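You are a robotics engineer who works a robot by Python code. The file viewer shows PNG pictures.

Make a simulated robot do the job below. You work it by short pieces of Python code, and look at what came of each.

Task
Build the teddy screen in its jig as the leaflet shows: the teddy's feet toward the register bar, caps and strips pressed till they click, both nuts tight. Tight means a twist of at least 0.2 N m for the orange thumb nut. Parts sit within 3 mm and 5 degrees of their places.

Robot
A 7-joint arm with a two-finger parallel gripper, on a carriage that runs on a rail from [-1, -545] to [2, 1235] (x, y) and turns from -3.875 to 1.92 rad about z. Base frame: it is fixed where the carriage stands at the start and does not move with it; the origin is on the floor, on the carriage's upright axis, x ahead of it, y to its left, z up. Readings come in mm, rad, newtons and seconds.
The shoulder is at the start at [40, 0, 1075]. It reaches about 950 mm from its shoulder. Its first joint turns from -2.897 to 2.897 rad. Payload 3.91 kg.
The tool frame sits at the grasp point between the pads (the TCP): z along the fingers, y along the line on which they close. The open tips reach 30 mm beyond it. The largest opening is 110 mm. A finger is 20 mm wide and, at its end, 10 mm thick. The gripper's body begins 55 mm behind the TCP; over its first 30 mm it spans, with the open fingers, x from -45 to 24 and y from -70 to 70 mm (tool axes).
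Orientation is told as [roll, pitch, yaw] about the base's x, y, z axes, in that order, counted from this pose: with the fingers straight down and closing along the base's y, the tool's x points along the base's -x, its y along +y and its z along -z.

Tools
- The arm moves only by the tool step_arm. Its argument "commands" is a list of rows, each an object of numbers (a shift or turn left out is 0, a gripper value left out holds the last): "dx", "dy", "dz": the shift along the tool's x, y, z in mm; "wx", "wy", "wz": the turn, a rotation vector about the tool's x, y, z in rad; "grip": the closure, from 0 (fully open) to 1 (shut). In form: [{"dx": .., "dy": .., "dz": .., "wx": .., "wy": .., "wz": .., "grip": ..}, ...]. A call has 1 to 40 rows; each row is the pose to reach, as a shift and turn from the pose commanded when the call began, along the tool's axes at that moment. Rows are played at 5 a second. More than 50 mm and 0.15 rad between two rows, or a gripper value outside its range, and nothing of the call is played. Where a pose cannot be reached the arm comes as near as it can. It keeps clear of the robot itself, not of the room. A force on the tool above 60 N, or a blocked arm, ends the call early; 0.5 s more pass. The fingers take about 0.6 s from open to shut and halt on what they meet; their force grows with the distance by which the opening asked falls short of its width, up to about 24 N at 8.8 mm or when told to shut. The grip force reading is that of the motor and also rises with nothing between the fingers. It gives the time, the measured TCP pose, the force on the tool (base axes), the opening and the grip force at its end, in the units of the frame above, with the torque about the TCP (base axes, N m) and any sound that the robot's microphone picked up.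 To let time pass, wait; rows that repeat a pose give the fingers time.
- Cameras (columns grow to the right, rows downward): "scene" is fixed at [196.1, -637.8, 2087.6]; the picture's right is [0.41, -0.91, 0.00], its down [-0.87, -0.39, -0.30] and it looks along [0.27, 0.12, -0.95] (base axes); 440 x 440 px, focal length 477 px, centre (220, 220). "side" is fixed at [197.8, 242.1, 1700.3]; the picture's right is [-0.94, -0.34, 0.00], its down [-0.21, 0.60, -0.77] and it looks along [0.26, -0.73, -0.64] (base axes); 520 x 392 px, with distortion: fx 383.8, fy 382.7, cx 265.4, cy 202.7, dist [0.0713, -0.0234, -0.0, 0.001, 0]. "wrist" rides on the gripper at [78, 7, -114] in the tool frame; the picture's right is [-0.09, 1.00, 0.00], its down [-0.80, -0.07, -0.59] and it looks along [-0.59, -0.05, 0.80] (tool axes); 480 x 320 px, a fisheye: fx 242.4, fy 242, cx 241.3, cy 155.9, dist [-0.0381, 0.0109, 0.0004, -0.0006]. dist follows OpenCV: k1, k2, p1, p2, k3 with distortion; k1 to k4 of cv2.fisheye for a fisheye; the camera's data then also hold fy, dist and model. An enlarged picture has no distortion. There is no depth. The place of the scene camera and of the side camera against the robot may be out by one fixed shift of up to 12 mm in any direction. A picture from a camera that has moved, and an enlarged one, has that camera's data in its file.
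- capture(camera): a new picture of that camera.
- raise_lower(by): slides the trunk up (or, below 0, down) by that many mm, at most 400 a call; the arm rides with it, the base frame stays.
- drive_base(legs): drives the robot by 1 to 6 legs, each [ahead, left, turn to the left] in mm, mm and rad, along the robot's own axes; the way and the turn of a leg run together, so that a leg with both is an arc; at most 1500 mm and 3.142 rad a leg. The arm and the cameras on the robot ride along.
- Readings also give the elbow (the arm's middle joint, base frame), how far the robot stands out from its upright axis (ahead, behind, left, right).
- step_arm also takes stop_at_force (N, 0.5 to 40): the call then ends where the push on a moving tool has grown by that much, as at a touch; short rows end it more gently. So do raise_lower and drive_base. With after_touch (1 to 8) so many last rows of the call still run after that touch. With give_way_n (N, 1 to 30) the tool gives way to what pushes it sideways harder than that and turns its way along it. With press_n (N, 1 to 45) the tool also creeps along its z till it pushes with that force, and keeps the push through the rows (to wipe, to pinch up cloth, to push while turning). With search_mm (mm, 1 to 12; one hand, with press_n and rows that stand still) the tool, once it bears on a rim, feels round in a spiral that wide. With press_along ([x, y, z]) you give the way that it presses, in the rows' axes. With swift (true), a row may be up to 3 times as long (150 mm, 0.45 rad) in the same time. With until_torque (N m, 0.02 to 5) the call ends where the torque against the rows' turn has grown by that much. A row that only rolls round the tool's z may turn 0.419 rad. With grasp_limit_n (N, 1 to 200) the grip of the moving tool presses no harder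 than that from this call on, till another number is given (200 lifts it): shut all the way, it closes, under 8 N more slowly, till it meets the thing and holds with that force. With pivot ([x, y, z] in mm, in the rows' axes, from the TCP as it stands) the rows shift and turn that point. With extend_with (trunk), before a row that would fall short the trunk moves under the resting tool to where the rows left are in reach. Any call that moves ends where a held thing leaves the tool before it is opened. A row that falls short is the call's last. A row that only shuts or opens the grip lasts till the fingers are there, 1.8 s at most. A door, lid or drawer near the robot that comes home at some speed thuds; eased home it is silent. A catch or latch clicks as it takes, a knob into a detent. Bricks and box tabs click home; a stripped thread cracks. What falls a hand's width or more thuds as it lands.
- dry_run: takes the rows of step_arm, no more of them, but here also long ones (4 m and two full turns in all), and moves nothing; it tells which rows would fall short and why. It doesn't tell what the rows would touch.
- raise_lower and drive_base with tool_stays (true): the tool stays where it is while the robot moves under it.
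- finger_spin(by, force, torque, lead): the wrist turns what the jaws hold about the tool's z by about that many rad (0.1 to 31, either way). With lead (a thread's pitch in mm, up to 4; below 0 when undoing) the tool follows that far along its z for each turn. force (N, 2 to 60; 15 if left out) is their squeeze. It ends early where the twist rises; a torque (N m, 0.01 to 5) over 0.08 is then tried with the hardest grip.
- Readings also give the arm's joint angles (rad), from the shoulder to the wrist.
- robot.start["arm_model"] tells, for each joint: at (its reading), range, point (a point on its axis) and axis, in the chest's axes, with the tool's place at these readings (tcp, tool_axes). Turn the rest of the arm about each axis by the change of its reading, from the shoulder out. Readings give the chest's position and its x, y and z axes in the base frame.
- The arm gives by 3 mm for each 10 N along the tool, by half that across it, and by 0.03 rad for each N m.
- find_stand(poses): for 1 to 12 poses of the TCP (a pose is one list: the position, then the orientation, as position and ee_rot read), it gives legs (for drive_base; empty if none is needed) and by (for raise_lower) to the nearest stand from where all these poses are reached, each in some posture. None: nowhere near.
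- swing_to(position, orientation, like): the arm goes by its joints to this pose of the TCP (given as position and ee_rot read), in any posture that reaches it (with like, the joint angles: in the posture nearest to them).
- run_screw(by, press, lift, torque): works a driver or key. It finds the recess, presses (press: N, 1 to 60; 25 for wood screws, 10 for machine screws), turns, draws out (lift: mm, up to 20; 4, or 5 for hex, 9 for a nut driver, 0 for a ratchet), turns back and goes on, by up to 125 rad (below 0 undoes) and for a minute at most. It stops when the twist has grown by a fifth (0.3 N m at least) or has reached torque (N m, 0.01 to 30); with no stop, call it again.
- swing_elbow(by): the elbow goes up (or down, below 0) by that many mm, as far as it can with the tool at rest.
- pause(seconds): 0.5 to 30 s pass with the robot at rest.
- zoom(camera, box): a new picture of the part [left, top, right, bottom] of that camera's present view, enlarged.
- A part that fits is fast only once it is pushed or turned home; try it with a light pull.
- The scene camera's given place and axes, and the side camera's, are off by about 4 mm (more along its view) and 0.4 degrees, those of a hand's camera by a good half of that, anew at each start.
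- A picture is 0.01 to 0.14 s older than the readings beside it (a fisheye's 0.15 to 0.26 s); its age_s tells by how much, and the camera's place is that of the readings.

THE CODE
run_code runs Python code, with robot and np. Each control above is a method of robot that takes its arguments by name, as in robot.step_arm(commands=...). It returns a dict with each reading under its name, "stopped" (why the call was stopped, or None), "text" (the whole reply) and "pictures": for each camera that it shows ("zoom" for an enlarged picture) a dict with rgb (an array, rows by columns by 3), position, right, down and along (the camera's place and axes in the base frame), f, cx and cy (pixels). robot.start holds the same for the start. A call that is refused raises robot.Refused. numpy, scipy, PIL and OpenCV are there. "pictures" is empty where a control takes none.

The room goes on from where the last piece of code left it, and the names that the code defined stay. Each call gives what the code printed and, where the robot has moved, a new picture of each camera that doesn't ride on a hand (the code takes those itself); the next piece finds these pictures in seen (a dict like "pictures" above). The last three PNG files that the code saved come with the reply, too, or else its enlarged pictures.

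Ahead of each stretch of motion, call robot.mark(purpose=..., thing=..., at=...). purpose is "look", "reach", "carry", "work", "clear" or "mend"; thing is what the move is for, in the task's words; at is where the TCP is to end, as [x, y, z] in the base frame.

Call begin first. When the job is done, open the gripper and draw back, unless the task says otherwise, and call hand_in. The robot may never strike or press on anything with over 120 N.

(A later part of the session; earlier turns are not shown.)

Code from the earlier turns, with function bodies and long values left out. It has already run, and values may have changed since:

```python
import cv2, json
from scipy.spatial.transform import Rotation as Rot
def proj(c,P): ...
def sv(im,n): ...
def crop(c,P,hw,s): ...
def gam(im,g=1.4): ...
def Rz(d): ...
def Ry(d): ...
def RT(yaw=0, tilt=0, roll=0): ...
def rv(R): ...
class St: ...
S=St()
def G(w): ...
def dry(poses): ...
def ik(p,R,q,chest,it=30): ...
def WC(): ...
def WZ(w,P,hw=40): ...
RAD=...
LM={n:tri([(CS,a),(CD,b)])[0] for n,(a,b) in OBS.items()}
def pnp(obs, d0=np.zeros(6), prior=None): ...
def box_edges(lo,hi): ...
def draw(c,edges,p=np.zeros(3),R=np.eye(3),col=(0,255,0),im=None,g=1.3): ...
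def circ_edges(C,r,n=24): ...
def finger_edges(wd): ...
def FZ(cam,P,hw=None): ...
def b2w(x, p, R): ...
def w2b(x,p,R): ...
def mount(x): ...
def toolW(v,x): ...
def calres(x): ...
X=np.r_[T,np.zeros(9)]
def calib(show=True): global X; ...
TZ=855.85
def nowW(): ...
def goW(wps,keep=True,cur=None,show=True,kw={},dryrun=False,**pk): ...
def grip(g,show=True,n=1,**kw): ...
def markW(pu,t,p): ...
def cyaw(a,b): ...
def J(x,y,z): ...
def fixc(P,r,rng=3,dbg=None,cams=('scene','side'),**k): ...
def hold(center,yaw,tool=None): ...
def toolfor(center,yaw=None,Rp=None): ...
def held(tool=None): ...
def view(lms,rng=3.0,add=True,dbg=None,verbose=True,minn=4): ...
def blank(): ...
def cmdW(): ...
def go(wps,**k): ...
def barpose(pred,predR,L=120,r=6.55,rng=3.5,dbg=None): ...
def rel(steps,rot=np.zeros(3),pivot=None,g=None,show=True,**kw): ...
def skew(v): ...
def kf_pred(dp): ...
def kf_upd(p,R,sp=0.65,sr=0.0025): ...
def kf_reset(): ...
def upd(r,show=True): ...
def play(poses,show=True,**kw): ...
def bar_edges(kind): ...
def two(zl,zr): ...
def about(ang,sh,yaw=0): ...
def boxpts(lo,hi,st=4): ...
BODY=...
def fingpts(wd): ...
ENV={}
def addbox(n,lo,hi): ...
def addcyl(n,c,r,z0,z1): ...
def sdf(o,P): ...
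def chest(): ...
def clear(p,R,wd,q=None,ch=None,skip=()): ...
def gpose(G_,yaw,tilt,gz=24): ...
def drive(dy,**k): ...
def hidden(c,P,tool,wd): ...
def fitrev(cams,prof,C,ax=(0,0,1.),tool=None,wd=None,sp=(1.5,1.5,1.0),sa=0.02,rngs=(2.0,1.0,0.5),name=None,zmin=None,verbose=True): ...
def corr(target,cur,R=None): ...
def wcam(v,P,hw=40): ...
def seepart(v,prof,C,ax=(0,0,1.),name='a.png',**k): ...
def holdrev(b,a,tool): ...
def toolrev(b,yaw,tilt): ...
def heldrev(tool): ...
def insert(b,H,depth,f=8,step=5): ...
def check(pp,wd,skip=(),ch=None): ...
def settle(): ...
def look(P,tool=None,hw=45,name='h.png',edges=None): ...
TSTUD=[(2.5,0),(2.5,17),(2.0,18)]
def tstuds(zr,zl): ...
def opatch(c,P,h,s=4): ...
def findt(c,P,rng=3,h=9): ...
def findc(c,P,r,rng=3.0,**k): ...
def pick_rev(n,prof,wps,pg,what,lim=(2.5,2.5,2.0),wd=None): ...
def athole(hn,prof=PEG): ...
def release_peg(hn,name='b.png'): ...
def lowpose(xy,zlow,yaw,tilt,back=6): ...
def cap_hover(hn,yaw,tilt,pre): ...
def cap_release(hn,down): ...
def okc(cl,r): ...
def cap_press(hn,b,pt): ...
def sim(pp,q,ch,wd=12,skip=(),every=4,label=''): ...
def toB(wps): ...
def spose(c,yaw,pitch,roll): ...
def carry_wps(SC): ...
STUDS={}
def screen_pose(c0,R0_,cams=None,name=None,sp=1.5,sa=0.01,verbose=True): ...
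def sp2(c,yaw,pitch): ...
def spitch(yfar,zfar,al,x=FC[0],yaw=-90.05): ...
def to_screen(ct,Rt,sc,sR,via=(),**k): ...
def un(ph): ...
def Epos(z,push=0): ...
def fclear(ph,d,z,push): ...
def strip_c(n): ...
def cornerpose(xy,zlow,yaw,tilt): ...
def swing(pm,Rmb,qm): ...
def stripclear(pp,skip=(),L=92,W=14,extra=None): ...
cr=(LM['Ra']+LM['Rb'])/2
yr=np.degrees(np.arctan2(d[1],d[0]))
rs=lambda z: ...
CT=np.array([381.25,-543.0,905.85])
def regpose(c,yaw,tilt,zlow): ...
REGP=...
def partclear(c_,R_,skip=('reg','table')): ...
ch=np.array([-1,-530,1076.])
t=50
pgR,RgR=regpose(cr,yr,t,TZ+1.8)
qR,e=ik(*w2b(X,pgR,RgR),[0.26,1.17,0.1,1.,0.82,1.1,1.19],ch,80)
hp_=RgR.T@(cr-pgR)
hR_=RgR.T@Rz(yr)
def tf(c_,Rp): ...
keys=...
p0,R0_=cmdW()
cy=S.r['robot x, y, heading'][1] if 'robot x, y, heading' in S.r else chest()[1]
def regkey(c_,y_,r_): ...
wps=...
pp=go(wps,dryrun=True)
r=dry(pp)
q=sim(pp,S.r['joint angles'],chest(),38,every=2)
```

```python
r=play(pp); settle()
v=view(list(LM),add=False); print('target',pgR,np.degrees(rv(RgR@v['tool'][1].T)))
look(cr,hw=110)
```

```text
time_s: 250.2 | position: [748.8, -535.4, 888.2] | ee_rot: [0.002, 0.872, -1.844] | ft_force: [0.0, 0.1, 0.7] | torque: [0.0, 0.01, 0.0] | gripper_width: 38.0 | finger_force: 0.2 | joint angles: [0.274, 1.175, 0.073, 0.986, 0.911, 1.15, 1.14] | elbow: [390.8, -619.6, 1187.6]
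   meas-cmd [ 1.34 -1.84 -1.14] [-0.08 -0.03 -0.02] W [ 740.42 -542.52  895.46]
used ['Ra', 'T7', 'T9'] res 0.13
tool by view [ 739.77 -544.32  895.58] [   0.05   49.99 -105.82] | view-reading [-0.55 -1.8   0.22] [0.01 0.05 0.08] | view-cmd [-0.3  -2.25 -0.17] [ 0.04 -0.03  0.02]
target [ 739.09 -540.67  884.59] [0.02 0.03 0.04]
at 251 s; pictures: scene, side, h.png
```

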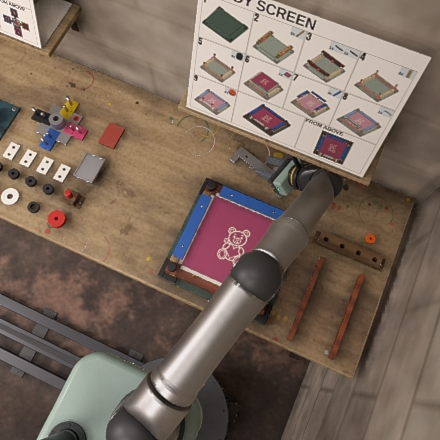

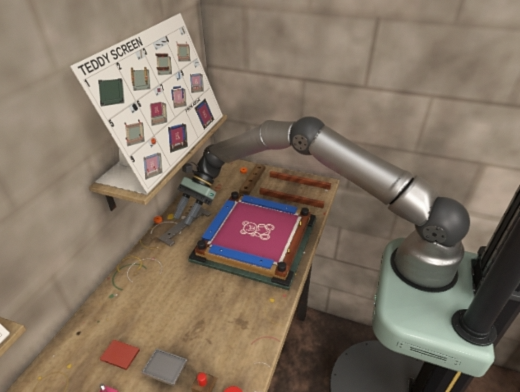

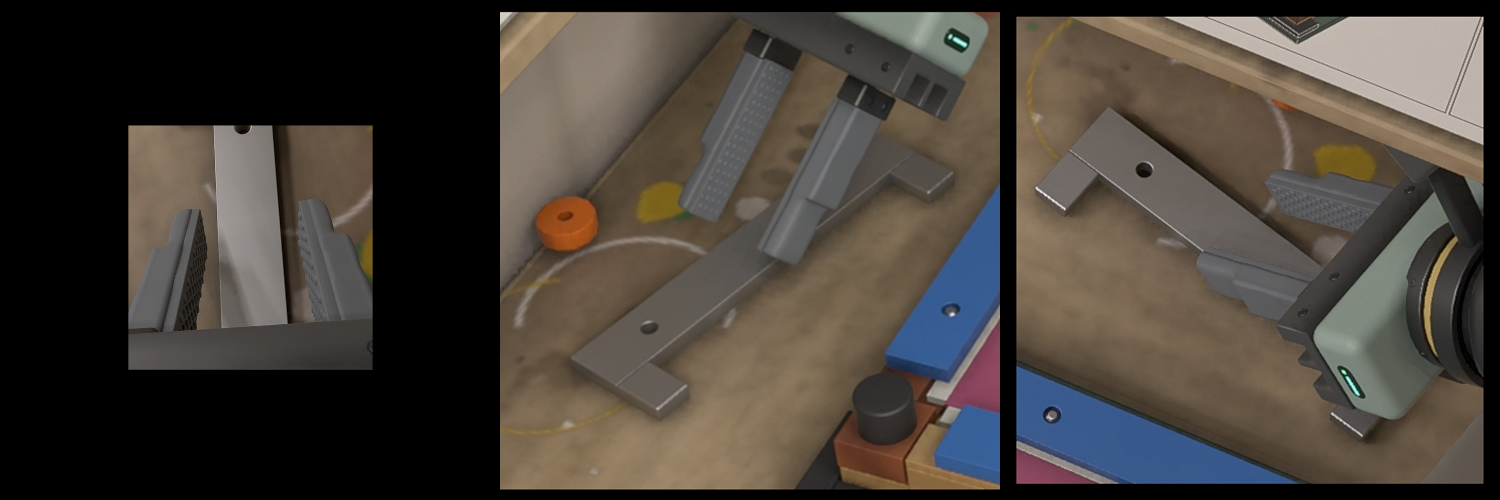

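```python
est=0.6*v['tool'][0]+0.4*nowW()[0]
d_=pgR-est+[0,0,-0.3]; print(d_)
r=rel([d_*.4,d_*.75,d_],stop_at_force=3)
r=grip(1.0)
v=view(list(LM),add=False)
print('target',pgR)
Q,w_=fixc(LM['Ra'],3.76); print(Q,w_,LM['Ra'])
look(cr,hw=50)
```

```text
[ -0.9    2.93 -11.19]
time_s: 251.6 | position: [745.9, -533.1, 878.9] | ee_rot: [0.003, 0.873, -1.845] | ft_force: [-0.7, 0.2, 0.9] | torque: [0.03, 0.0, -0.02] | gripper_width: 38.0 | finger_force: 0.0 | joint angles: [0.272, 1.185, 0.079, 0.997, 0.915, 1.133, 1.124] | elbow: [392.8, -623.0, 1180.7]
   meas-cmd [-1.65 -1.08  1.61] [ 0.03 -0.08 -0.06] W [ 737.52 -540.22  886.16]
time_s: 252.2 | position: [745.9, -533.1, 879.1] | ee_rot: [0.001, 0.873, -1.845] | ft_force: [1.9, -0.3, 0.9] | mean force: [-0.02, -0.17, 0.34] | torque: [-0.02, 0.08, -0.01] | gripper_width: 27.3 | finger_force: 24.6 | joint angles: [0.272, 1.185, 0.079, 0.997, 0.915, 1.134, 1.126] | elbow: [394.6, -622.9, 1181.3]
   meas-cmd [-0.97 -0.62  1.1 ] [0.04 0.02 0.04] W [ 737.52 -540.22  886.36]
used ['Ra', 'T7'] res 0.11
tool by view [ 739.09 -539.9   883.46] [  -0.02   50.01 -106.13] | view-reading [ 1.57  0.31 -2.9 ] [ 0.03  0.01 -0.26] | view-cmd [ 0.6 -0.3 -1.8] [ 0.06  0.03 -0.22]
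target [ 739.09 -540.67  884.59]
[ 758.83 -467.43  863.89] both 0.03 [ 759.75 -467.74  863.85]
at 252 s; pictures: scene, side, h.png
```

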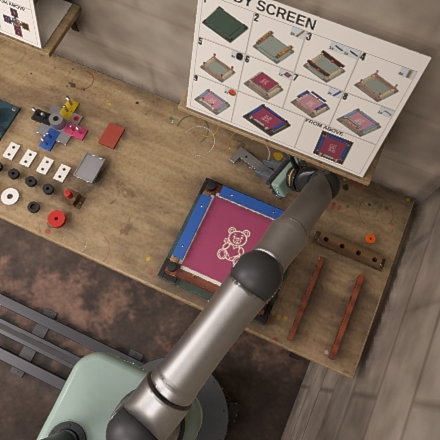

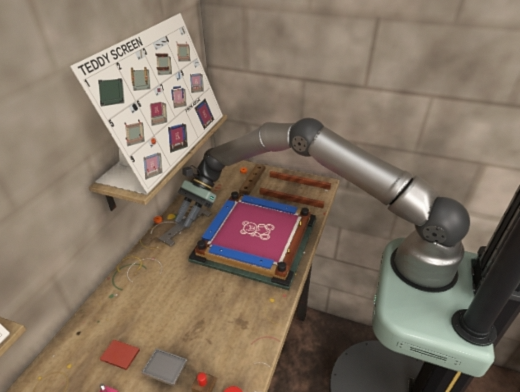

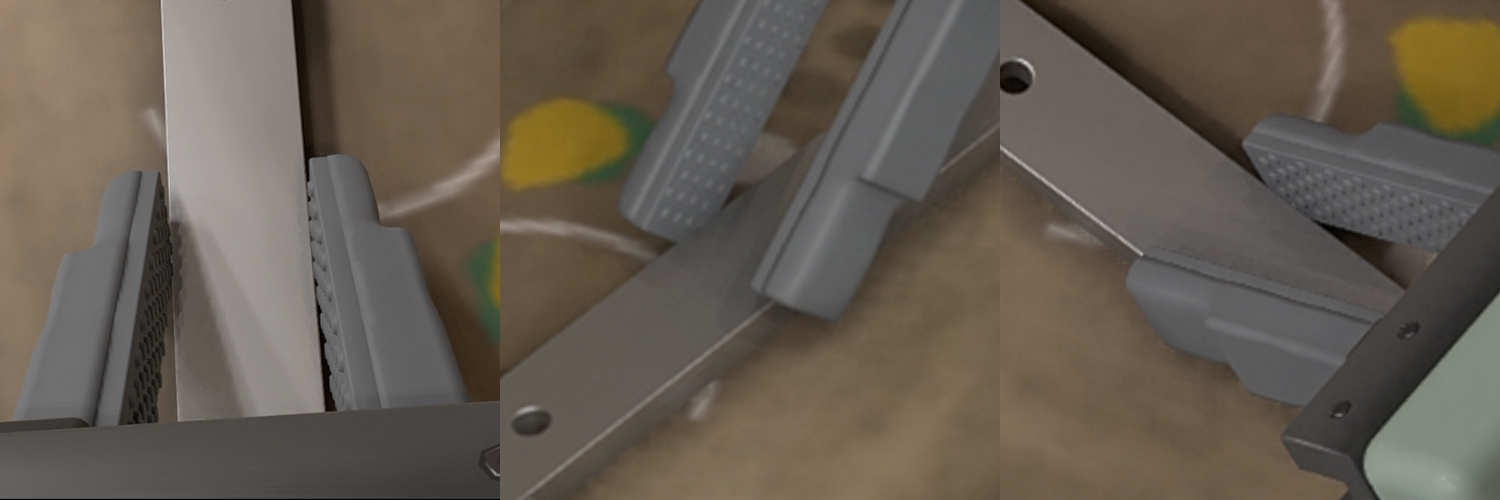

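```python
LM['Ra']=np.array([758.83,-467.43,863.85]); LM.pop('Rb')
v=view(list(LM),add=False)
crh=LM['Ra']-60*np.array([np.cos(np.radians(yr)),np.sin(np.radians(yr)),0])
tl=(0.5*(v['tool'][0]+nowW()[0]),v['tool'][1])
hold(crh,yr,tool=tl); print(S.hp,crh)
LM.pop('Ra'); ENV.pop('reg')
markW('carry','register bar',toolfor(CT,90)[0])
r=rel([[-.5,0,3],[-1.5,0,8],[-3,0,14]])
r=settle(); print(r.get('mean force'),r['torque'])
hc,hR=held(); print(hc,np.degrees(Rot.from_matrix(hR).as_euler('xyz')))
Q,w_=fixc(hc+hR@[60,0,0],3.76,rng=4); print(Q,w_,hc+hR@[60,0,0])
look(hc,hw=110)
```

```text
used ['Ra', 'T7'] res 0.04
tool by view [ 738.44 -540.43  884.68] [   0.08   49.95 -105.78] | view-reading [ 0.92 -0.22 -1.68] [-0.05 -0.03  0.02] | view-cmd [-0.05 -0.83 -0.57] [-0.01 -0.01  0.06]
[-6.41  0.16 26.05] [ 742.47 -525.16  863.85]
time_s: 253.2 | position: [743.3, -533.1, 892.5] | ee_rot: [0.002, 0.873, -1.844] | ft_force: [0.2, -0.2, -2.1] | torque: [-0.02, 0.0, -0.01] | gripper_width: 27.3 | finger_force: 23.7 | joint angles: [0.274, 1.148, 0.079, 1.028, 0.913, 1.134, 1.127] | elbow: [389.2, -625.0, 1198.7]
   meas-cmd [-0.57 -0.62  0.5 ] [ 0.03 -0.02  0.05] W [ 734.93 -540.21  899.76]
[0.01, -0.2, -1.21] [-0.04, 0.02, 0.02]
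[ 739.5  -525.07  877.93] [ 0.   -0.15 74.29]
[ 755.58 -467.52  877.9 ] both 0.08 [ 755.75 -467.32  878.09]
at 254 s; pictures: scene, side, h.png
```

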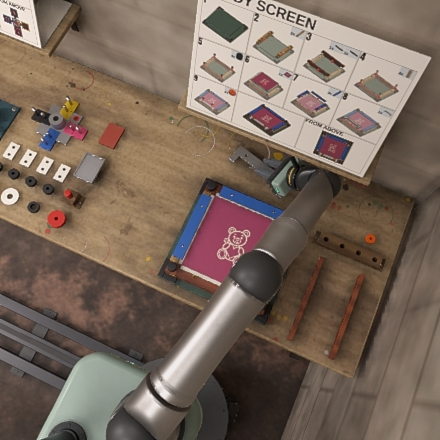

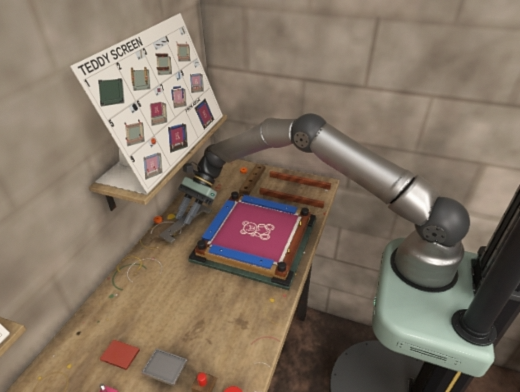

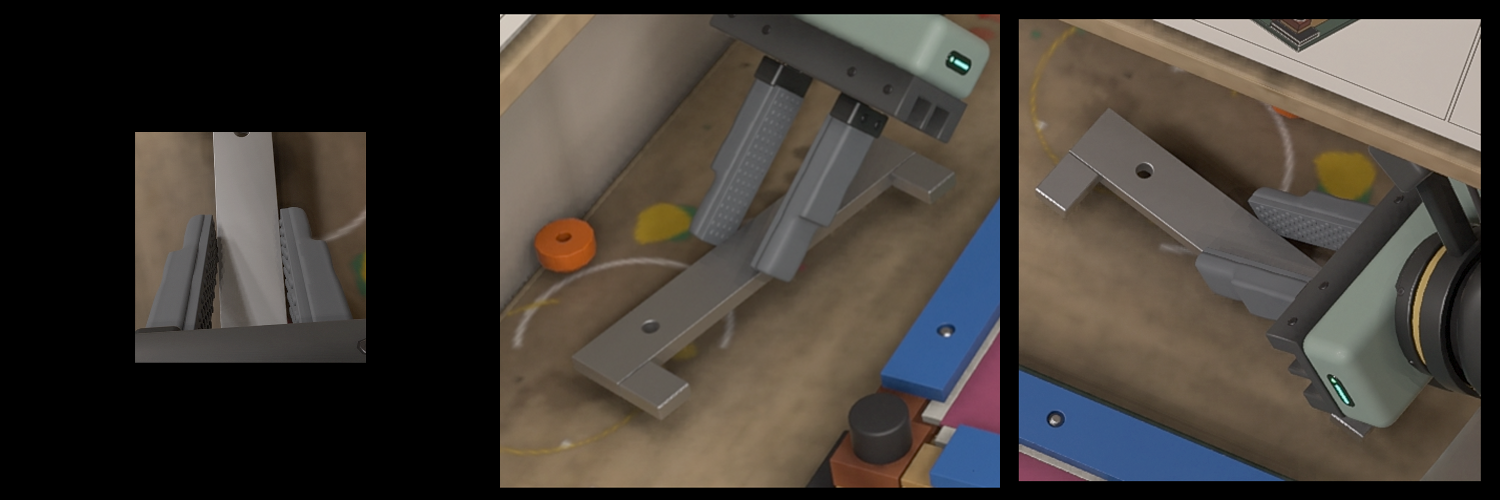

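```python
for n in('Tl','Tr'):
    P=STUDS[n]
    cams=[FZ(cc,P+[0,0,4]) for cc in('side',)]
    b,a=fitrev(cams,TSTUD,np.r_[P[:2],897.85],sp=(1.,1.,.2),sa=0.002,verbose=False); print(n,b)
for n in('Lfar','Lnear','Bl','Rnear'):
    print(n,fixc(np.r_[STUDS[n][:2],905.85],3.75))
def regk(c_,y_,r_): return toolfor(c_,Rp=Ry(-r_)@Rz(y_))
wps=[(*regk(cr+[-11,-4,48],yr,15),None),(*regk(cr+[-44,-10,88],yr,22),None),(*regk(cr+[-130,-15,95],80,15),None),(*regk(CT+[35,0,45],88,0),None),(*regk(CT+[0,0,34],89.95,0),None),(*regk(CT+[0,0,25],89.95,0),None)]
pp=go(wps,dryrun=True); print(len(pp))
cl=check(pp,27); r=dry(pp)
pc=[partclear(*held(b2w(X,p,R)),skip=()) for p,R,_ in pp]; print(pc)
blank()
```

```text
Tl [ 381.37 -482.61  897.85]
Tr [ 381.52 -602.59  897.85]
Lfar (array([ 561.15, -422.29,  905.69]), 'both 0.18')
Lnear (array([ 441.19, -422.78,  905.61]), 'both 0.15')
Bl (array([ 621.71, -482.77,  905.71]), 'both 0.17')
Rnear (array([ 441.26, -662.33,  905.85]), 'side')
14
clearance {'fing': (20.0, 'table'), 'hand': (25.7, 'shelf'), 'arm': (20.0, 'shelf')} ik 0.0 [0.6  0.51 0.14 2.23 0.82 1.05 0.46]
dry: every row is in reach
[(16.0, 'table'), (21.4, 'table'), (25.8, 'jig'), (21.0, 'SB'), (19.1, 'SB'), (28.2, 'capBL'), (39.6, 'capBL'), (39.1, 'SL'), (38.7, 'SL'), (38.6, 'SL'), (29.1, 'ts2'), (20.8, 'ts2'), (13.9, 'ts1'), (12.4, 'ts1')]
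at 254 s; pictures: scene, side, a.png
```

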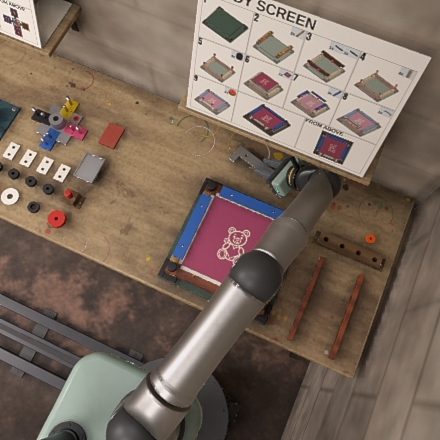

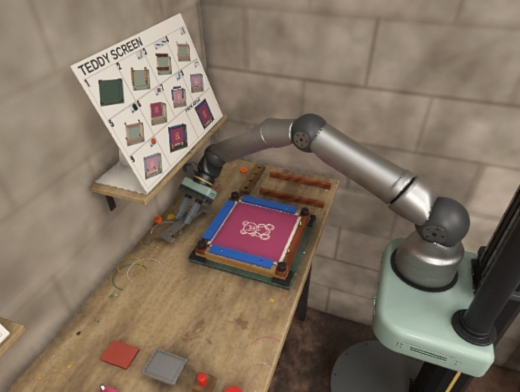

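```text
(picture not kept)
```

```python
for n,P in dict(hLf=[561.15,-422.35,905.75],hLn=[441.19,-422.7,905.75],hBl=[621.65,-482.8,905.75]).items(): LM[n]=np.array(P); RAD[n]=3.75
CT=np.array([381.3,-542.75,905.85])
wps=[(*regk(cr+[-11,-4,48],yr,15),None),(*regk(cr+[-44,-10,88],yr,22),None),(*regk(cr+[-130,-15,95],80,15),None),(*regk(CT+[35,0,45],88,0),None),(*regk(CT+[0,0,34],90,0),None),(*regk(CT+[0,0,26],90,0),None)]
pp=go(wps,dryrun=True,v=150); print(len(pp))
cl=check(pp,27); r=dry(pp)
if okc(cl,r):
    r=play(pp); settle()
    v=view(list(LM),add=False)
    hc,hR=held(v['tool']); print('held',hc,np.degrees(Rot.from_matrix(hR).as_euler('xyz')),'target',CT)
    c1,R1=barpose(hc,hR,L=60,r=3.76)
    P=hc+hR@[60,0,0]; a=findc(wcam(v,P),P,3.76,3); print('hole by wrist',a and (a['P'],a['inl'],a['r']),'pred',P)
    look(hc,hw=110)
```

```text
17
clearance {'fing': (17.5, 'table'), 'hand': (18.1, 'shelf'), 'arm': (19.5, 'shelf')} ik 0.0 [0.6  0.5  0.14 2.23 0.82 1.06 0.46]
dry: every row is in reach
Traceback (most recent call last):
  File "code135", line 7, in <module>
    r=play(pp); settle()
  File "code31", line 23, in play
    r=robot.step_arm(commands=torows(ch),**kw)
Refused: row 9 steps farther than a row can; nothing moved
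at 254 s; pictures: scene, side
```

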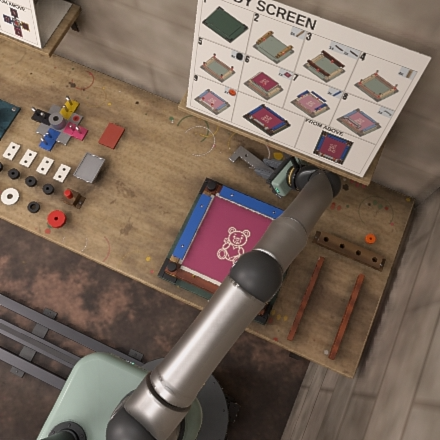

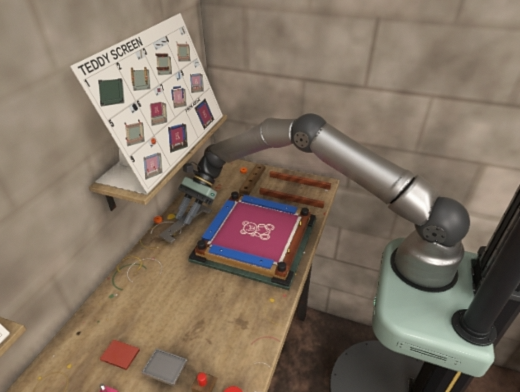

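```python
P_=np.array([p for p,R,g in pp]); print(np.linalg.norm(np.diff(np.vstack([S.cp,P_]),axis=0),axis=1))
```

```text
[ 1.11  2.71  4.3   5.89  7.48  9.07 24.25 39.22 52.61 51.9  49.47 41.86 34.25 26.73 25.94 16.25  5.2 ]
at 254 s; pictures: none, as the robot has not moved
```

```python
pp=go(wps,dryrun=True,v=30,w=0.11); print(len(pp))
cl=check(pp,27); r=dry(pp); print(min(partclear(*held(b2w(X,p,R)),skip=()) for p,R,_ in pp))
if okc(cl,r):
    r=play(pp); settle()
    v=view(list(LM),add=False)
    hc,hR=held(v['tool']); print('held',hc,np.degrees(Rot.from_matrix(hR).as_euler('xyz')),'target',CT)
    c1,R1=barpose(hc,hR,L=60,r=3.76)
    P=hc+hR@[60,0,0]; a=findc(wcam(v,P),P,3.76,3); print('hole by wrist',a and (a['P'],a['inl'],a['r']),'pred',P)
    look(hc,hw=110)
```

```text
17
clearance {'fing': (20.3, 'table'), 'hand': (18.1, 'shelf'), 'arm': (20.1, 'shelf')} ik 0.0 [0.6  0.5  0.14 2.23 0.82 1.06 0.46]
dry: every row is in reach
(13.0, 'ts1')
time_s: 257.7 | position: [387.1, -553.5, 946.1] | ee_rot: [0.001, 0.874, -1.569] | ft_force: [-0.3, 0.1, -0.8] | torque: [-0.01, 0.02, -0.02] | gripper_width: 27.3 | finger_force: 24.5 | joint angles: [0.602, 0.497, 0.134, 2.234, 0.819, 1.063, 0.454] | elbow: [218.8, -646.5, 1391.9]
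   meas-cmd [-2.39 -1.38  0.06] [ 0.1   0.05 -0.02] W [ 378.72 -559.95  953.59]
used ['T9', 'hLf', 'hLn', 'hBl'] res 0.12
tool by view [ 379.59 -560.14  953.77] [ -0.05  50.08 -90.03] | view-reading [ 0.77 -0.3  -0.01] [0.02 0.03 0.06] | view-cmd [ 0.05 -0.63  0.2 ] [0.09 0.07 0.02]
held [ 379.74 -544.28  932.14] [ 0.08 -0.12 90.03] target [ 381.3  -542.75  905.85]
seen [(60, 'scene'), (60, 'side'), (-60, 'side')] res 2.0 centre [ 379.4  -543.93  932.63] rpy [ 0.08  0.07 89.9 ]
hole by wrist (array([ 379.29, -483.69,  932.26]), 1.0, np.float64(4.0151547909723835)) pred [ 379.71 -484.28  932.26]
at 258 s; pictures: scene, side, h.png
```

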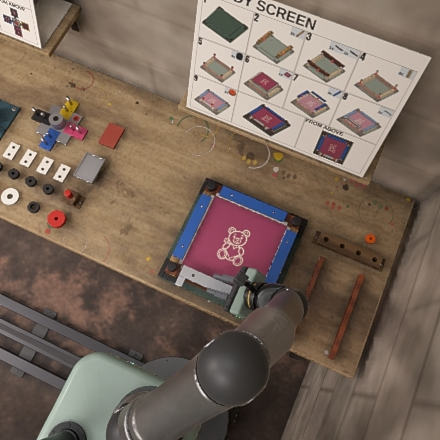

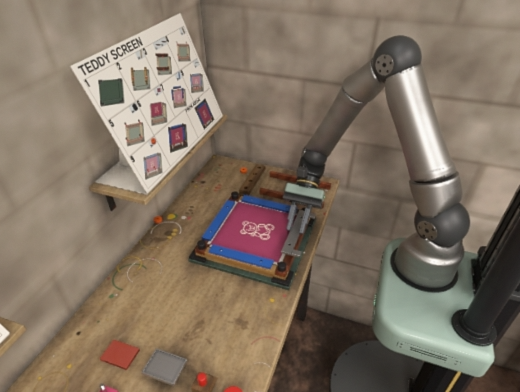

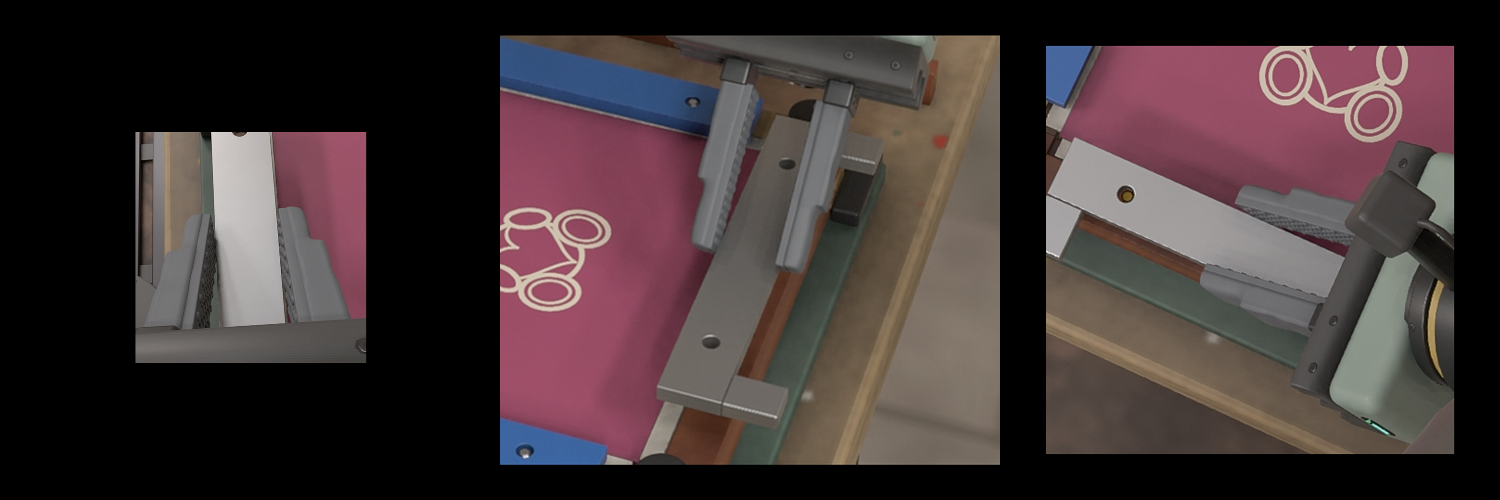

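```python
dxy=np.array([1.85,1.15,0])
r=rel([dxy+[0,0,-z] for z in(2,5,8,11,14)],stop_at_force=2.5)
settle()
v=view(list(LM),add=False)
hc,hR=held(v['tool']); print('held',hc,np.degrees(Rot.from_matrix(hR).as_euler('xyz')),'target',CT)
c1,R1=barpose(hc,hR,L=60,r=3.76)
look(hc,hw=110)
```

```text
time_s: 259.7 | position: [390.6, -551.2, 932.2] | ee_rot: [0.0, 0.874, -1.569] | ft_force: [-1.1, -0.5, -1.1] | torque: [0.03, 0.03, 0.04] | gripper_width: 27.3 | finger_force: 23.9 | joint angles: [0.599, 0.539, 0.138, 2.227, 0.831, 1.037, 0.431] | elbow: [230.1, -650.9, 1383.0]
   meas-cmd [0.83 0.72 0.12] [0.07 0.08 0.01] W [ 382.22 -557.66  939.68]
used ['T9', 'hLf', 'hLn', 'hBl'] res 0.13
tool by view [ 382.34 -559.18  938.89] [ -0.02  50.06 -90.02] | view-reading [ 0.12 -1.43 -0.79] [ 0.01 -0.02 -0.01] | view-cmd [ 0.61 -1.11 -0.74] [0.06 0.04 0.  ]
held [ 382.5  -543.32  917.25] [ 0.06 -0.11 90.01] target [ 381.3  -542.75  905.85]
seen [(60, 'scene'), (60, 'side'), (-60, 'side')] res 1.8 centre [ 382.18 -543.13  917.76] rpy [ 0.06  0.09 89.92]
at 260 s; pictures: scene, side, h.png
```

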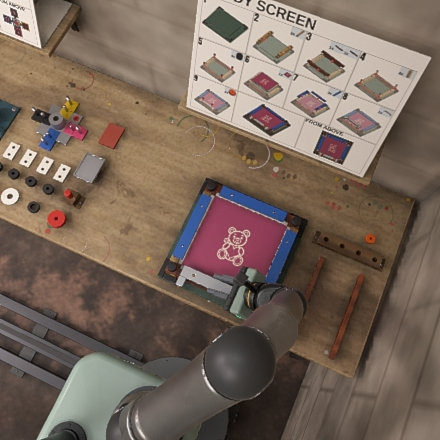

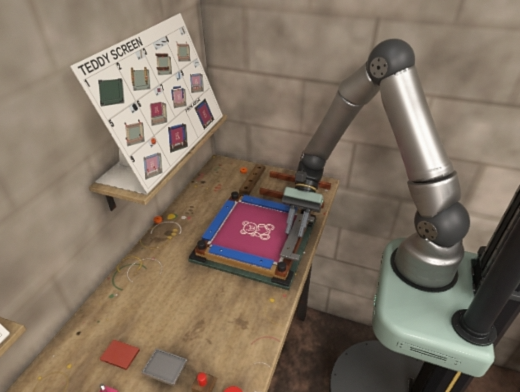

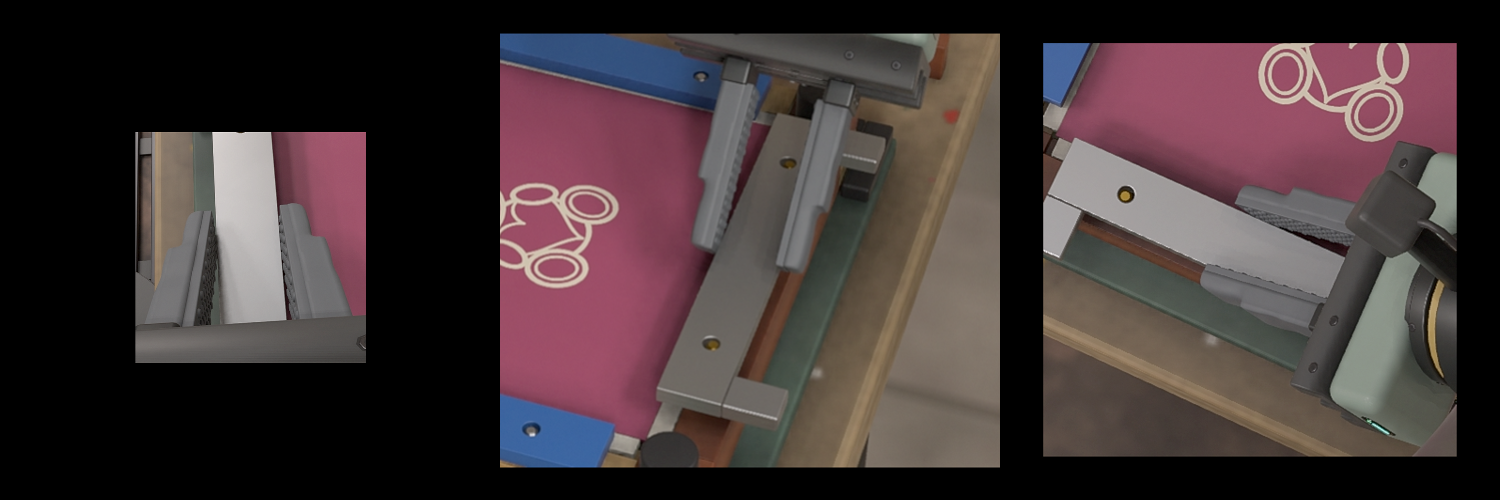

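```python
dxy=np.array([-0.8,0.4,0])
r=rel([dxy+[0,0,-z] for z in(3,6,9,10.5,11.7,12.7)],stop_at_force=3)
r=settle(); print(r.get('mean force'))
v=view(list(LM),add=False)
hc,hR=held(v['tool']); print('held',hc,np.degrees(Rot.from_matrix(hR).as_euler('xyz')),'target',CT)
c1,R1=barpose(hc,hR,L=60,r=3.76)
look(hc,hw=110)
```

```text
time_s: 261.5 | position: [389.9, -551.0, 928.4] | ee_rot: [0.004, 0.875, -1.568] | ft_force: [0.1, -1.0, 0.2] | torque: [0.02, 0.01, -0.01] | gripper_width: 27.3 | finger_force: 24.1 | joint angles: [0.599, 0.55, 0.138, 2.229, 0.836, 1.028, 0.421] | elbow: [233.7, -650.8, 1381.2] | stopped in row 4: the force on the tool changed by as much as was asked; the commanded pose now lies on the row's line, as far along as the tool got
   meas-cmd [-0.21  0.62 -3.74] [ 0.11 -0.09 -0.11] W [ 381.52 -557.46  935.88]
STOPPED: stopped in row 4: the force on the tool changed by as much as was asked; the commanded pose now lies on the row's line, as far along as the tool got
[-0.67, -0.6, 0.25]
used ['T9', 'hLf', 'hLn', 'hBl'] res 0.09
tool by view [ 382.43 -558.18  934.58] [ -0.02  50.15 -90.01] | view-reading [ 0.51 -0.92 -1.3 ] [ 0.04 -0.03  0.06] | view-cmd [ 0.91 -0.72 -1.3 ] [0.04 0.12 0.12]
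held [ 382.58 -542.29  912.97] [ 0.06 -0.2  90.02] target [ 381.3  -542.75  905.85]
seen [(60, 'scene'), (60, 'side'), (-60, 'side')] res 0.2 centre [ 382.64 -542.03  913.3 ] rpy [ 0.06  0.05 90.09]
at 262 s; pictures: scene, side, h.png
```

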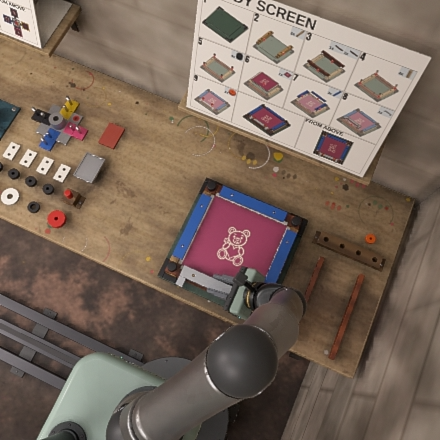

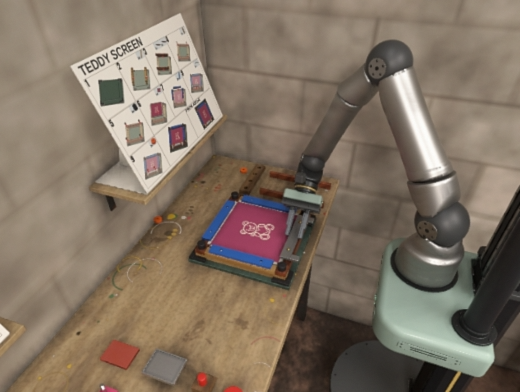

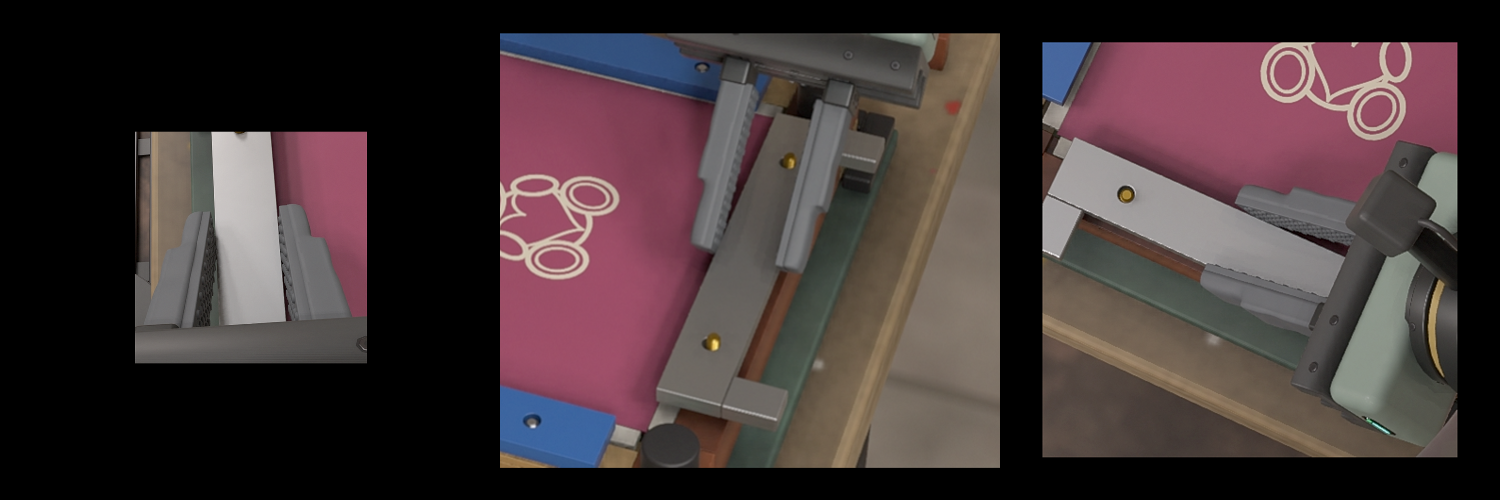

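```python
dxy=np.array([-1.35,-0.6,0])
r=rel([dxy+[0,0,0.4],dxy+[0,0,-1.5],dxy+[0,0,-3.5],dxy+[0,0,-5.5],dxy+[0,0,-7],dxy+[0,0,-8.2]],stop_at_force=3.5)
r=settle(); print(r.get('mean force'))
v=view(list(LM),add=False)
hc,hR=held(v['tool']); print('held',hc,np.degrees(Rot.from_matrix(hR).as_euler('xyz')),'target',CT)
c1,R1=barpose(hc,hR,L=60,r=3.76)
look(hc,hw=110)
```

```text
time_s: 263.2 | position: [389.4, -550.7, 928.3] | ee_rot: [0.001, 0.874, -1.57] | ft_force: [0.9, 0.9, 0.9] | torque: [0.04, -0.02, -0.07] | gripper_width: 27.3 | finger_force: 24.1 | joint angles: [0.599, 0.55, 0.138, 2.231, 0.838, 1.028, 0.421] | elbow: [234.5, -654.6, 1379.1] | stopped in row 4: the force on the tool changed by as much as was asked; the commanded pose now lies on the row's line, as far along as the tool got
   meas-cmd [-0.5  0.3 -0.1] [-0.06  0.11  0.02] W [ 381.02 -557.16  935.78]
STOPPED: stopped in row 4: the force on the tool changed by as much as was asked; the commanded pose now lies on the row's line, as far along as the tool got
[-0.1, -0.12, -0.32]
used ['T9', 'hLf', 'hLn', 'hBl'] res 0.11
tool by view [ 381.07 -558.05  934.62] [  0.07  50.09 -90.01] | view-reading [ 0.46 -0.99 -0.96] [ 0.15 -0.01 -0.03] | view-cmd [ 0.06 -0.89 -1.16] [ 0.04 -0.04  0.04]
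held [ 381.27 -542.17  912.99] [ 0.01 -0.14 89.96] target [ 381.3  -542.75  905.85]
seen [(60, 'scene'), (60, 'side'), (-60, 'side')] res 1.1 centre [ 380.86 -542.4   913.34] rpy [ 0.01  0.03 89.93]
at 264 s; pictures: scene, side, h.png
```

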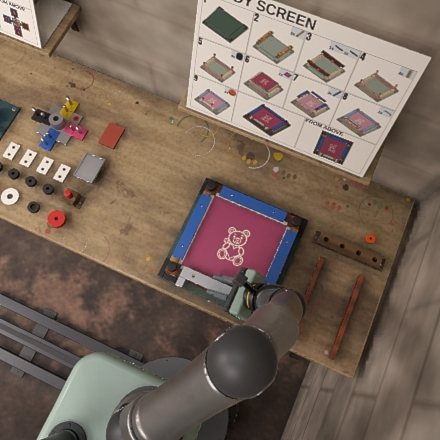

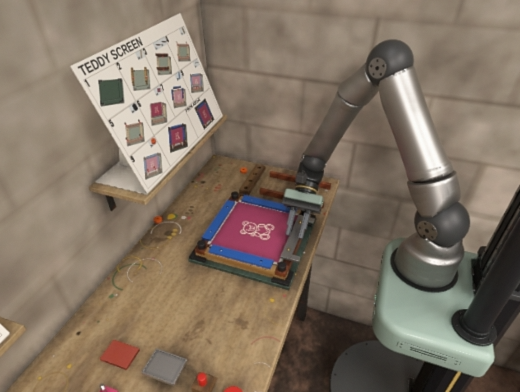

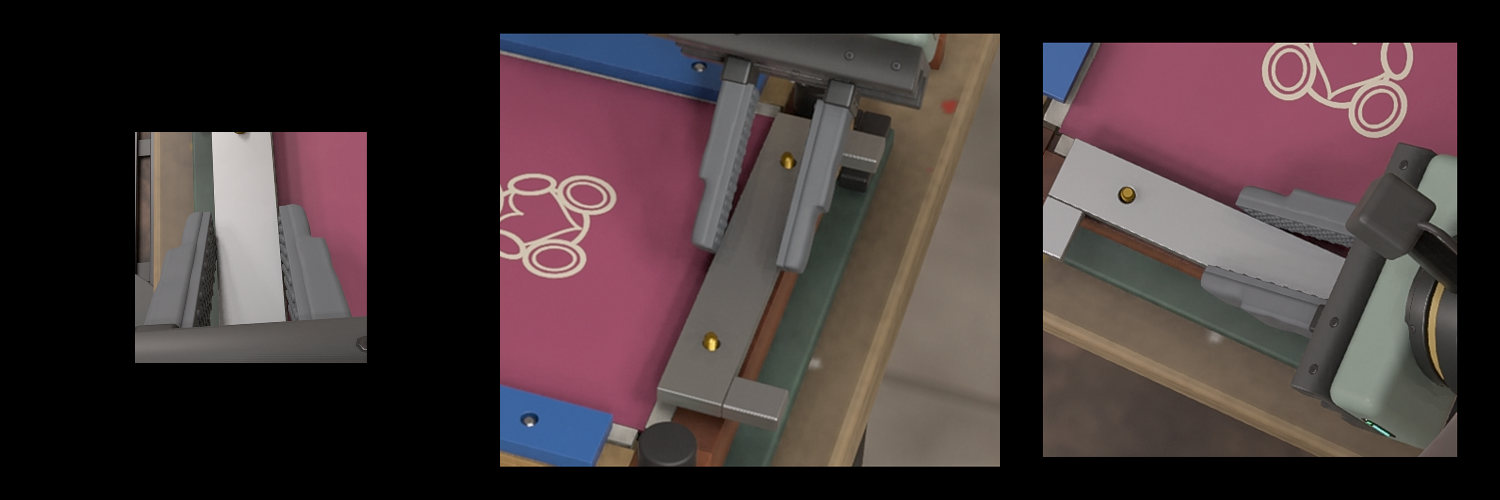

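```python
out=[]
for cam,P in(('side',[378,-462,905]),('side',[378,-615,905]),('scene',[378,-462,905])):
    P=np.array(P,float); cz=FZ(cam,P); sc=cz['f']/((P-cz['pos'])@cz['R'][2])
    cc=crop(cz,P,42*sc,520/(84*sc)); out.append(cv2.resize(gam(cc['rgb'],1.5),(520,520)))
sv(np.hstack(out),'a.png')
w=WC(); sv(cv2.resize(gam(w['rgb'],1.3),(960,640),interpolation=cv2.INTER_CUBIC),'b.png')
P=np.array([378,-462,905.]); z=wcam(v,P,60); sv(cv2.resize(gam(z['rgb'],1.4),(700,700),interpolation=cv2.INTER_CUBIC),'c.png')
```

```text
at 264 s; pictures: a.png, b.png, c.png
```

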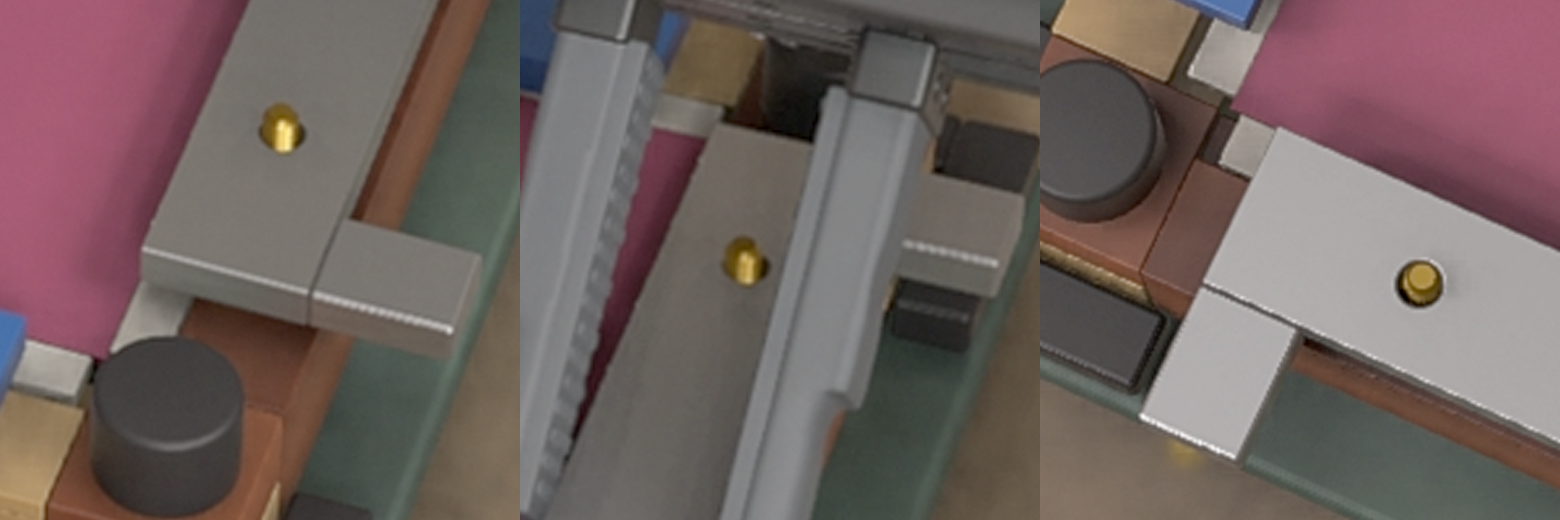

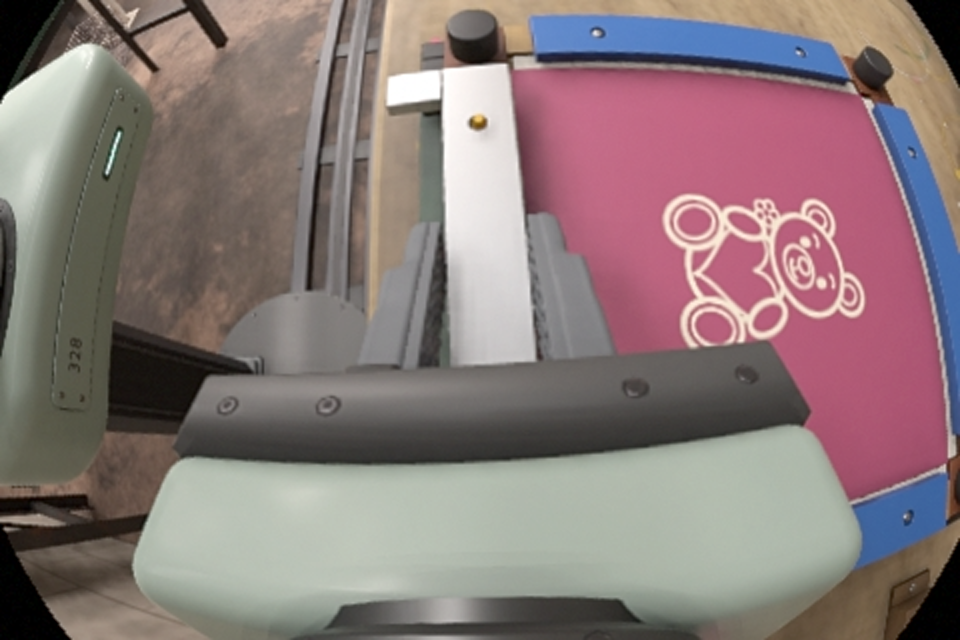

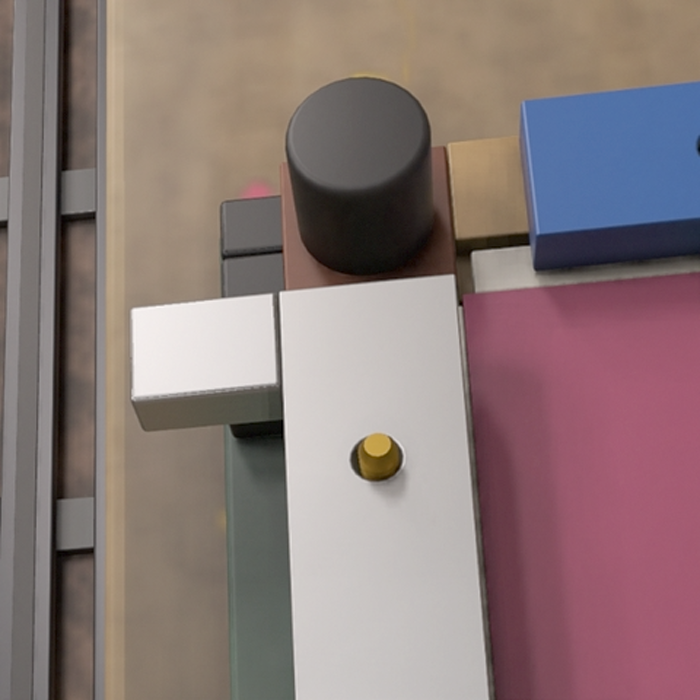

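```python
Ph=c1+R1@[60,0,0]; Pt=np.array([381.3,-482.9,918.])
cams={'wrist':wcam(v,Ph,22),'scene':FZ('scene',Ph),'side':FZ('side',Ph)}
out=[]
CC={}
for n,cz in cams.items():
    sc=cz['f']/((Ph-cz['pos'])@cz['R'][2]); cc=crop(cz,Ph+[0,0,1.5],8*sc,480/(16*sc)); CC[n]=cc
    im=gam(cc['rgb'],1.3).copy()
    an=np.linspace(0,2*np.pi,60)
    def circ(C,r,col):
        uv=proj(cc,C+np.c_[r*np.cos(an),r*np.sin(an),0*an])-.5; cv2.polylines(im,[np.round(uv*16).astype(np.int32)],True,col,1,cv2.LINE_AA,4)
    circ(Ph,3.76,(0,255,0)); circ(Pt,1.8,(255,0,0)); circ(np.r_[Pt[:2],Ph[2]],3.0,(0,0,255))
    out.append(cv2.resize(im,(480,480)))
Ph2=c1+R1@[-60,0,0]; cz=FZ('side',Ph2); sc=cz['f']/((Ph2-cz['pos'])@cz['R'][2]); cc=crop(cz,Ph2+[0,0,1.5],8*sc,480/(16*sc)); im=gam(cc['rgb'],1.3).copy()
circ(Ph2,3.76,(0,255,0)); circ(Pt+[0,-120,0],1.8,(255,0,0)); circ(np.r_[Pt[0],Pt[1]-120,Ph[2]],3.0,(0,0,255)); out.append(cv2.resize(im,(480,480)))
print(Ph,Ph2)
sv(np.vstack([np.hstack(out[:2]),np.hstack(out[2:])]),'a.png')
```

```text
[ 380.93 -482.4   913.3 ] [ 380.79 -602.4   913.37]
at 264 s; pictures: a.png
```

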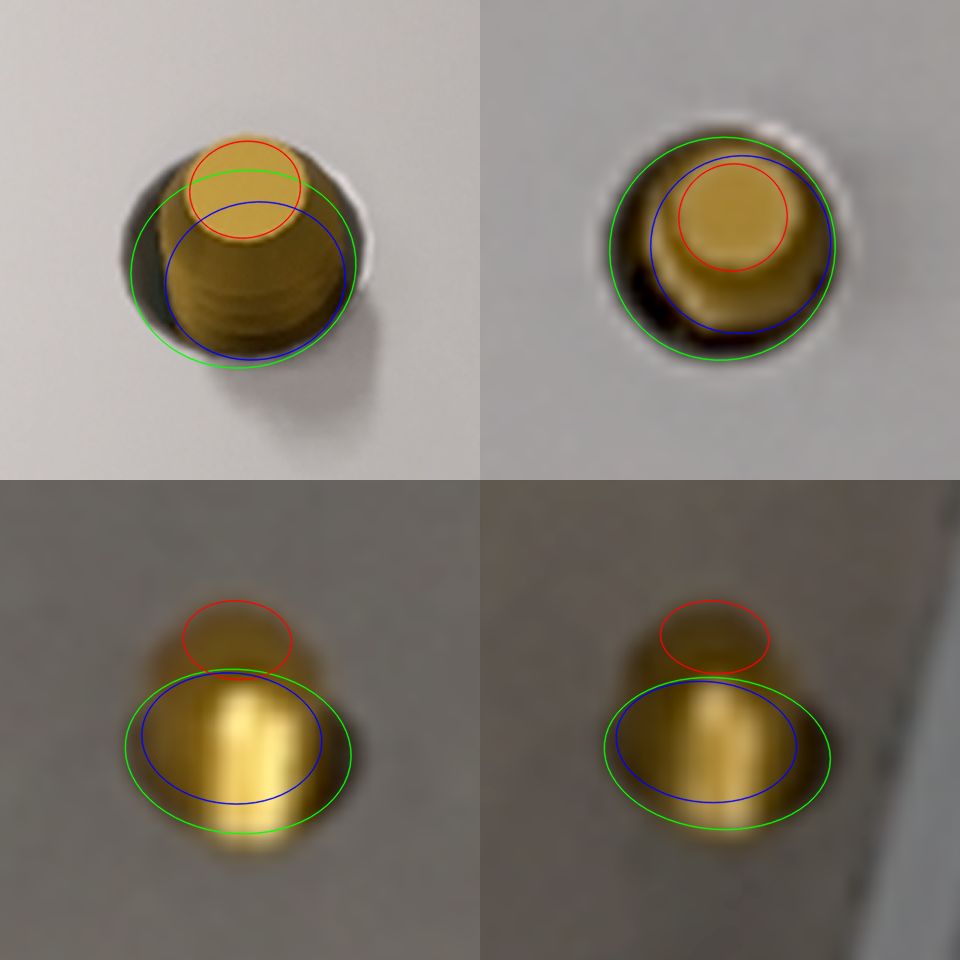

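```python
def relstud(v,show=True):
    hc,hR=held(v['tool']); Ph=hc+hR@[60,0,0]; Pt=np.array([381.3,-482.9,918.])
    cz=wcam(v,Ph,22); a=findc(cz,Ph,3.9,2.0); b=findc(cz,Pt,2.0,1.5)
    print('hole',a and (a['P'],round(a['inl'],2),round(a['r'],2)),'tip',b and (b['P'],round(b['inl'],2),round(b['r'],2)))
    if show:
        out=[]
        for cz in(cz,FZ('scene',Ph),FZ('side',Ph),):
            sc=cz['f']/((Ph-cz['pos'])@cz['R'][2]); cc=crop(cz,Ph+[0,0,1.5],14*sc,400/(28*sc)); out.append(cv2.resize(gam(cc['rgb'],1.3),(400,400)))
        sv(np.hstack(out),'a.png')
relstud(v,False)
dxy=np.array([0.35,-0.75,0])
r=rel([dxy+[0,0,0.5],dxy+[0,0,0],dxy+[0,0,-1.5],dxy+[0,0,-3.5],dxy+[0,0,-5.5],dxy+[0,0,-7],dxy+[0,0,-8.2]],stop_at_force=3.5)
r=settle(); print(r.get('mean force'))
v=view(list(LM),add=False)
hc,hR=held(v['tool']); print('held',hc,np.degrees(Rot.from_matrix(hR).as_euler('xyz')),'target',CT)
c1,R1=barpose(hc,hR,L=60,r=3.76)
relstud(v)
```

```text
hole (array([ 380.95, -481.58,  913.14]), 0.93, np.float64(4.09)) tip (array([ 381.34, -482.84,  918.  ]), 0.86, np.float64(1.98))
time_s: 265.5 | position: [389.6, -552.5, 920.4] | ee_rot: [0.002, 0.872, -1.568] | ft_force: [-1.3, 1.0, -1.3] | torque: [-0.05, 0.0, -0.02] | gripper_width: 27.3 | finger_force: 24.4 | joint angles: [0.599, 0.567, 0.136, 2.229, 0.84, 1.014, 0.405] | elbow: [237.1, -655.3, 1377.8]
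   meas-cmd [-0.15 -1.05  0.3 ] [-0.11 -0.04  0.07] W [ 381.21 -558.96  927.88]
[-0.38, 0.0, -1.19]
used ['T9', 'hLf', 'hLn', 'hBl'] res 0.12
tool by view [ 381.18 -558.88  927.07] [  0.05  50.01 -89.98] | view-reading [ 0.07 -0.02 -0.81] [0.07 0.01 0.02] | view-cmd [-0.1  -0.39 -0.67] [ 0.   -0.01  0.06]
held [ 381.36 -543.04  905.42] [ 0.02 -0.06 90.01] target [ 381.3  -542.75  905.85]
seen [(60, 'scene'), (60, 'side')] res 1.2 centre [ 381.27 -542.81  905.78] rpy [ 0.02 -0.07 90.01]
hole (array([ 380.98, -482.43,  905.48]), 0.89, np.float64(4.06)) tip (array([ 381.3 , -483.11,  918.  ]), 0.83, np.float64(1.98))
at 266 s; pictures: scene, side, a.png
```

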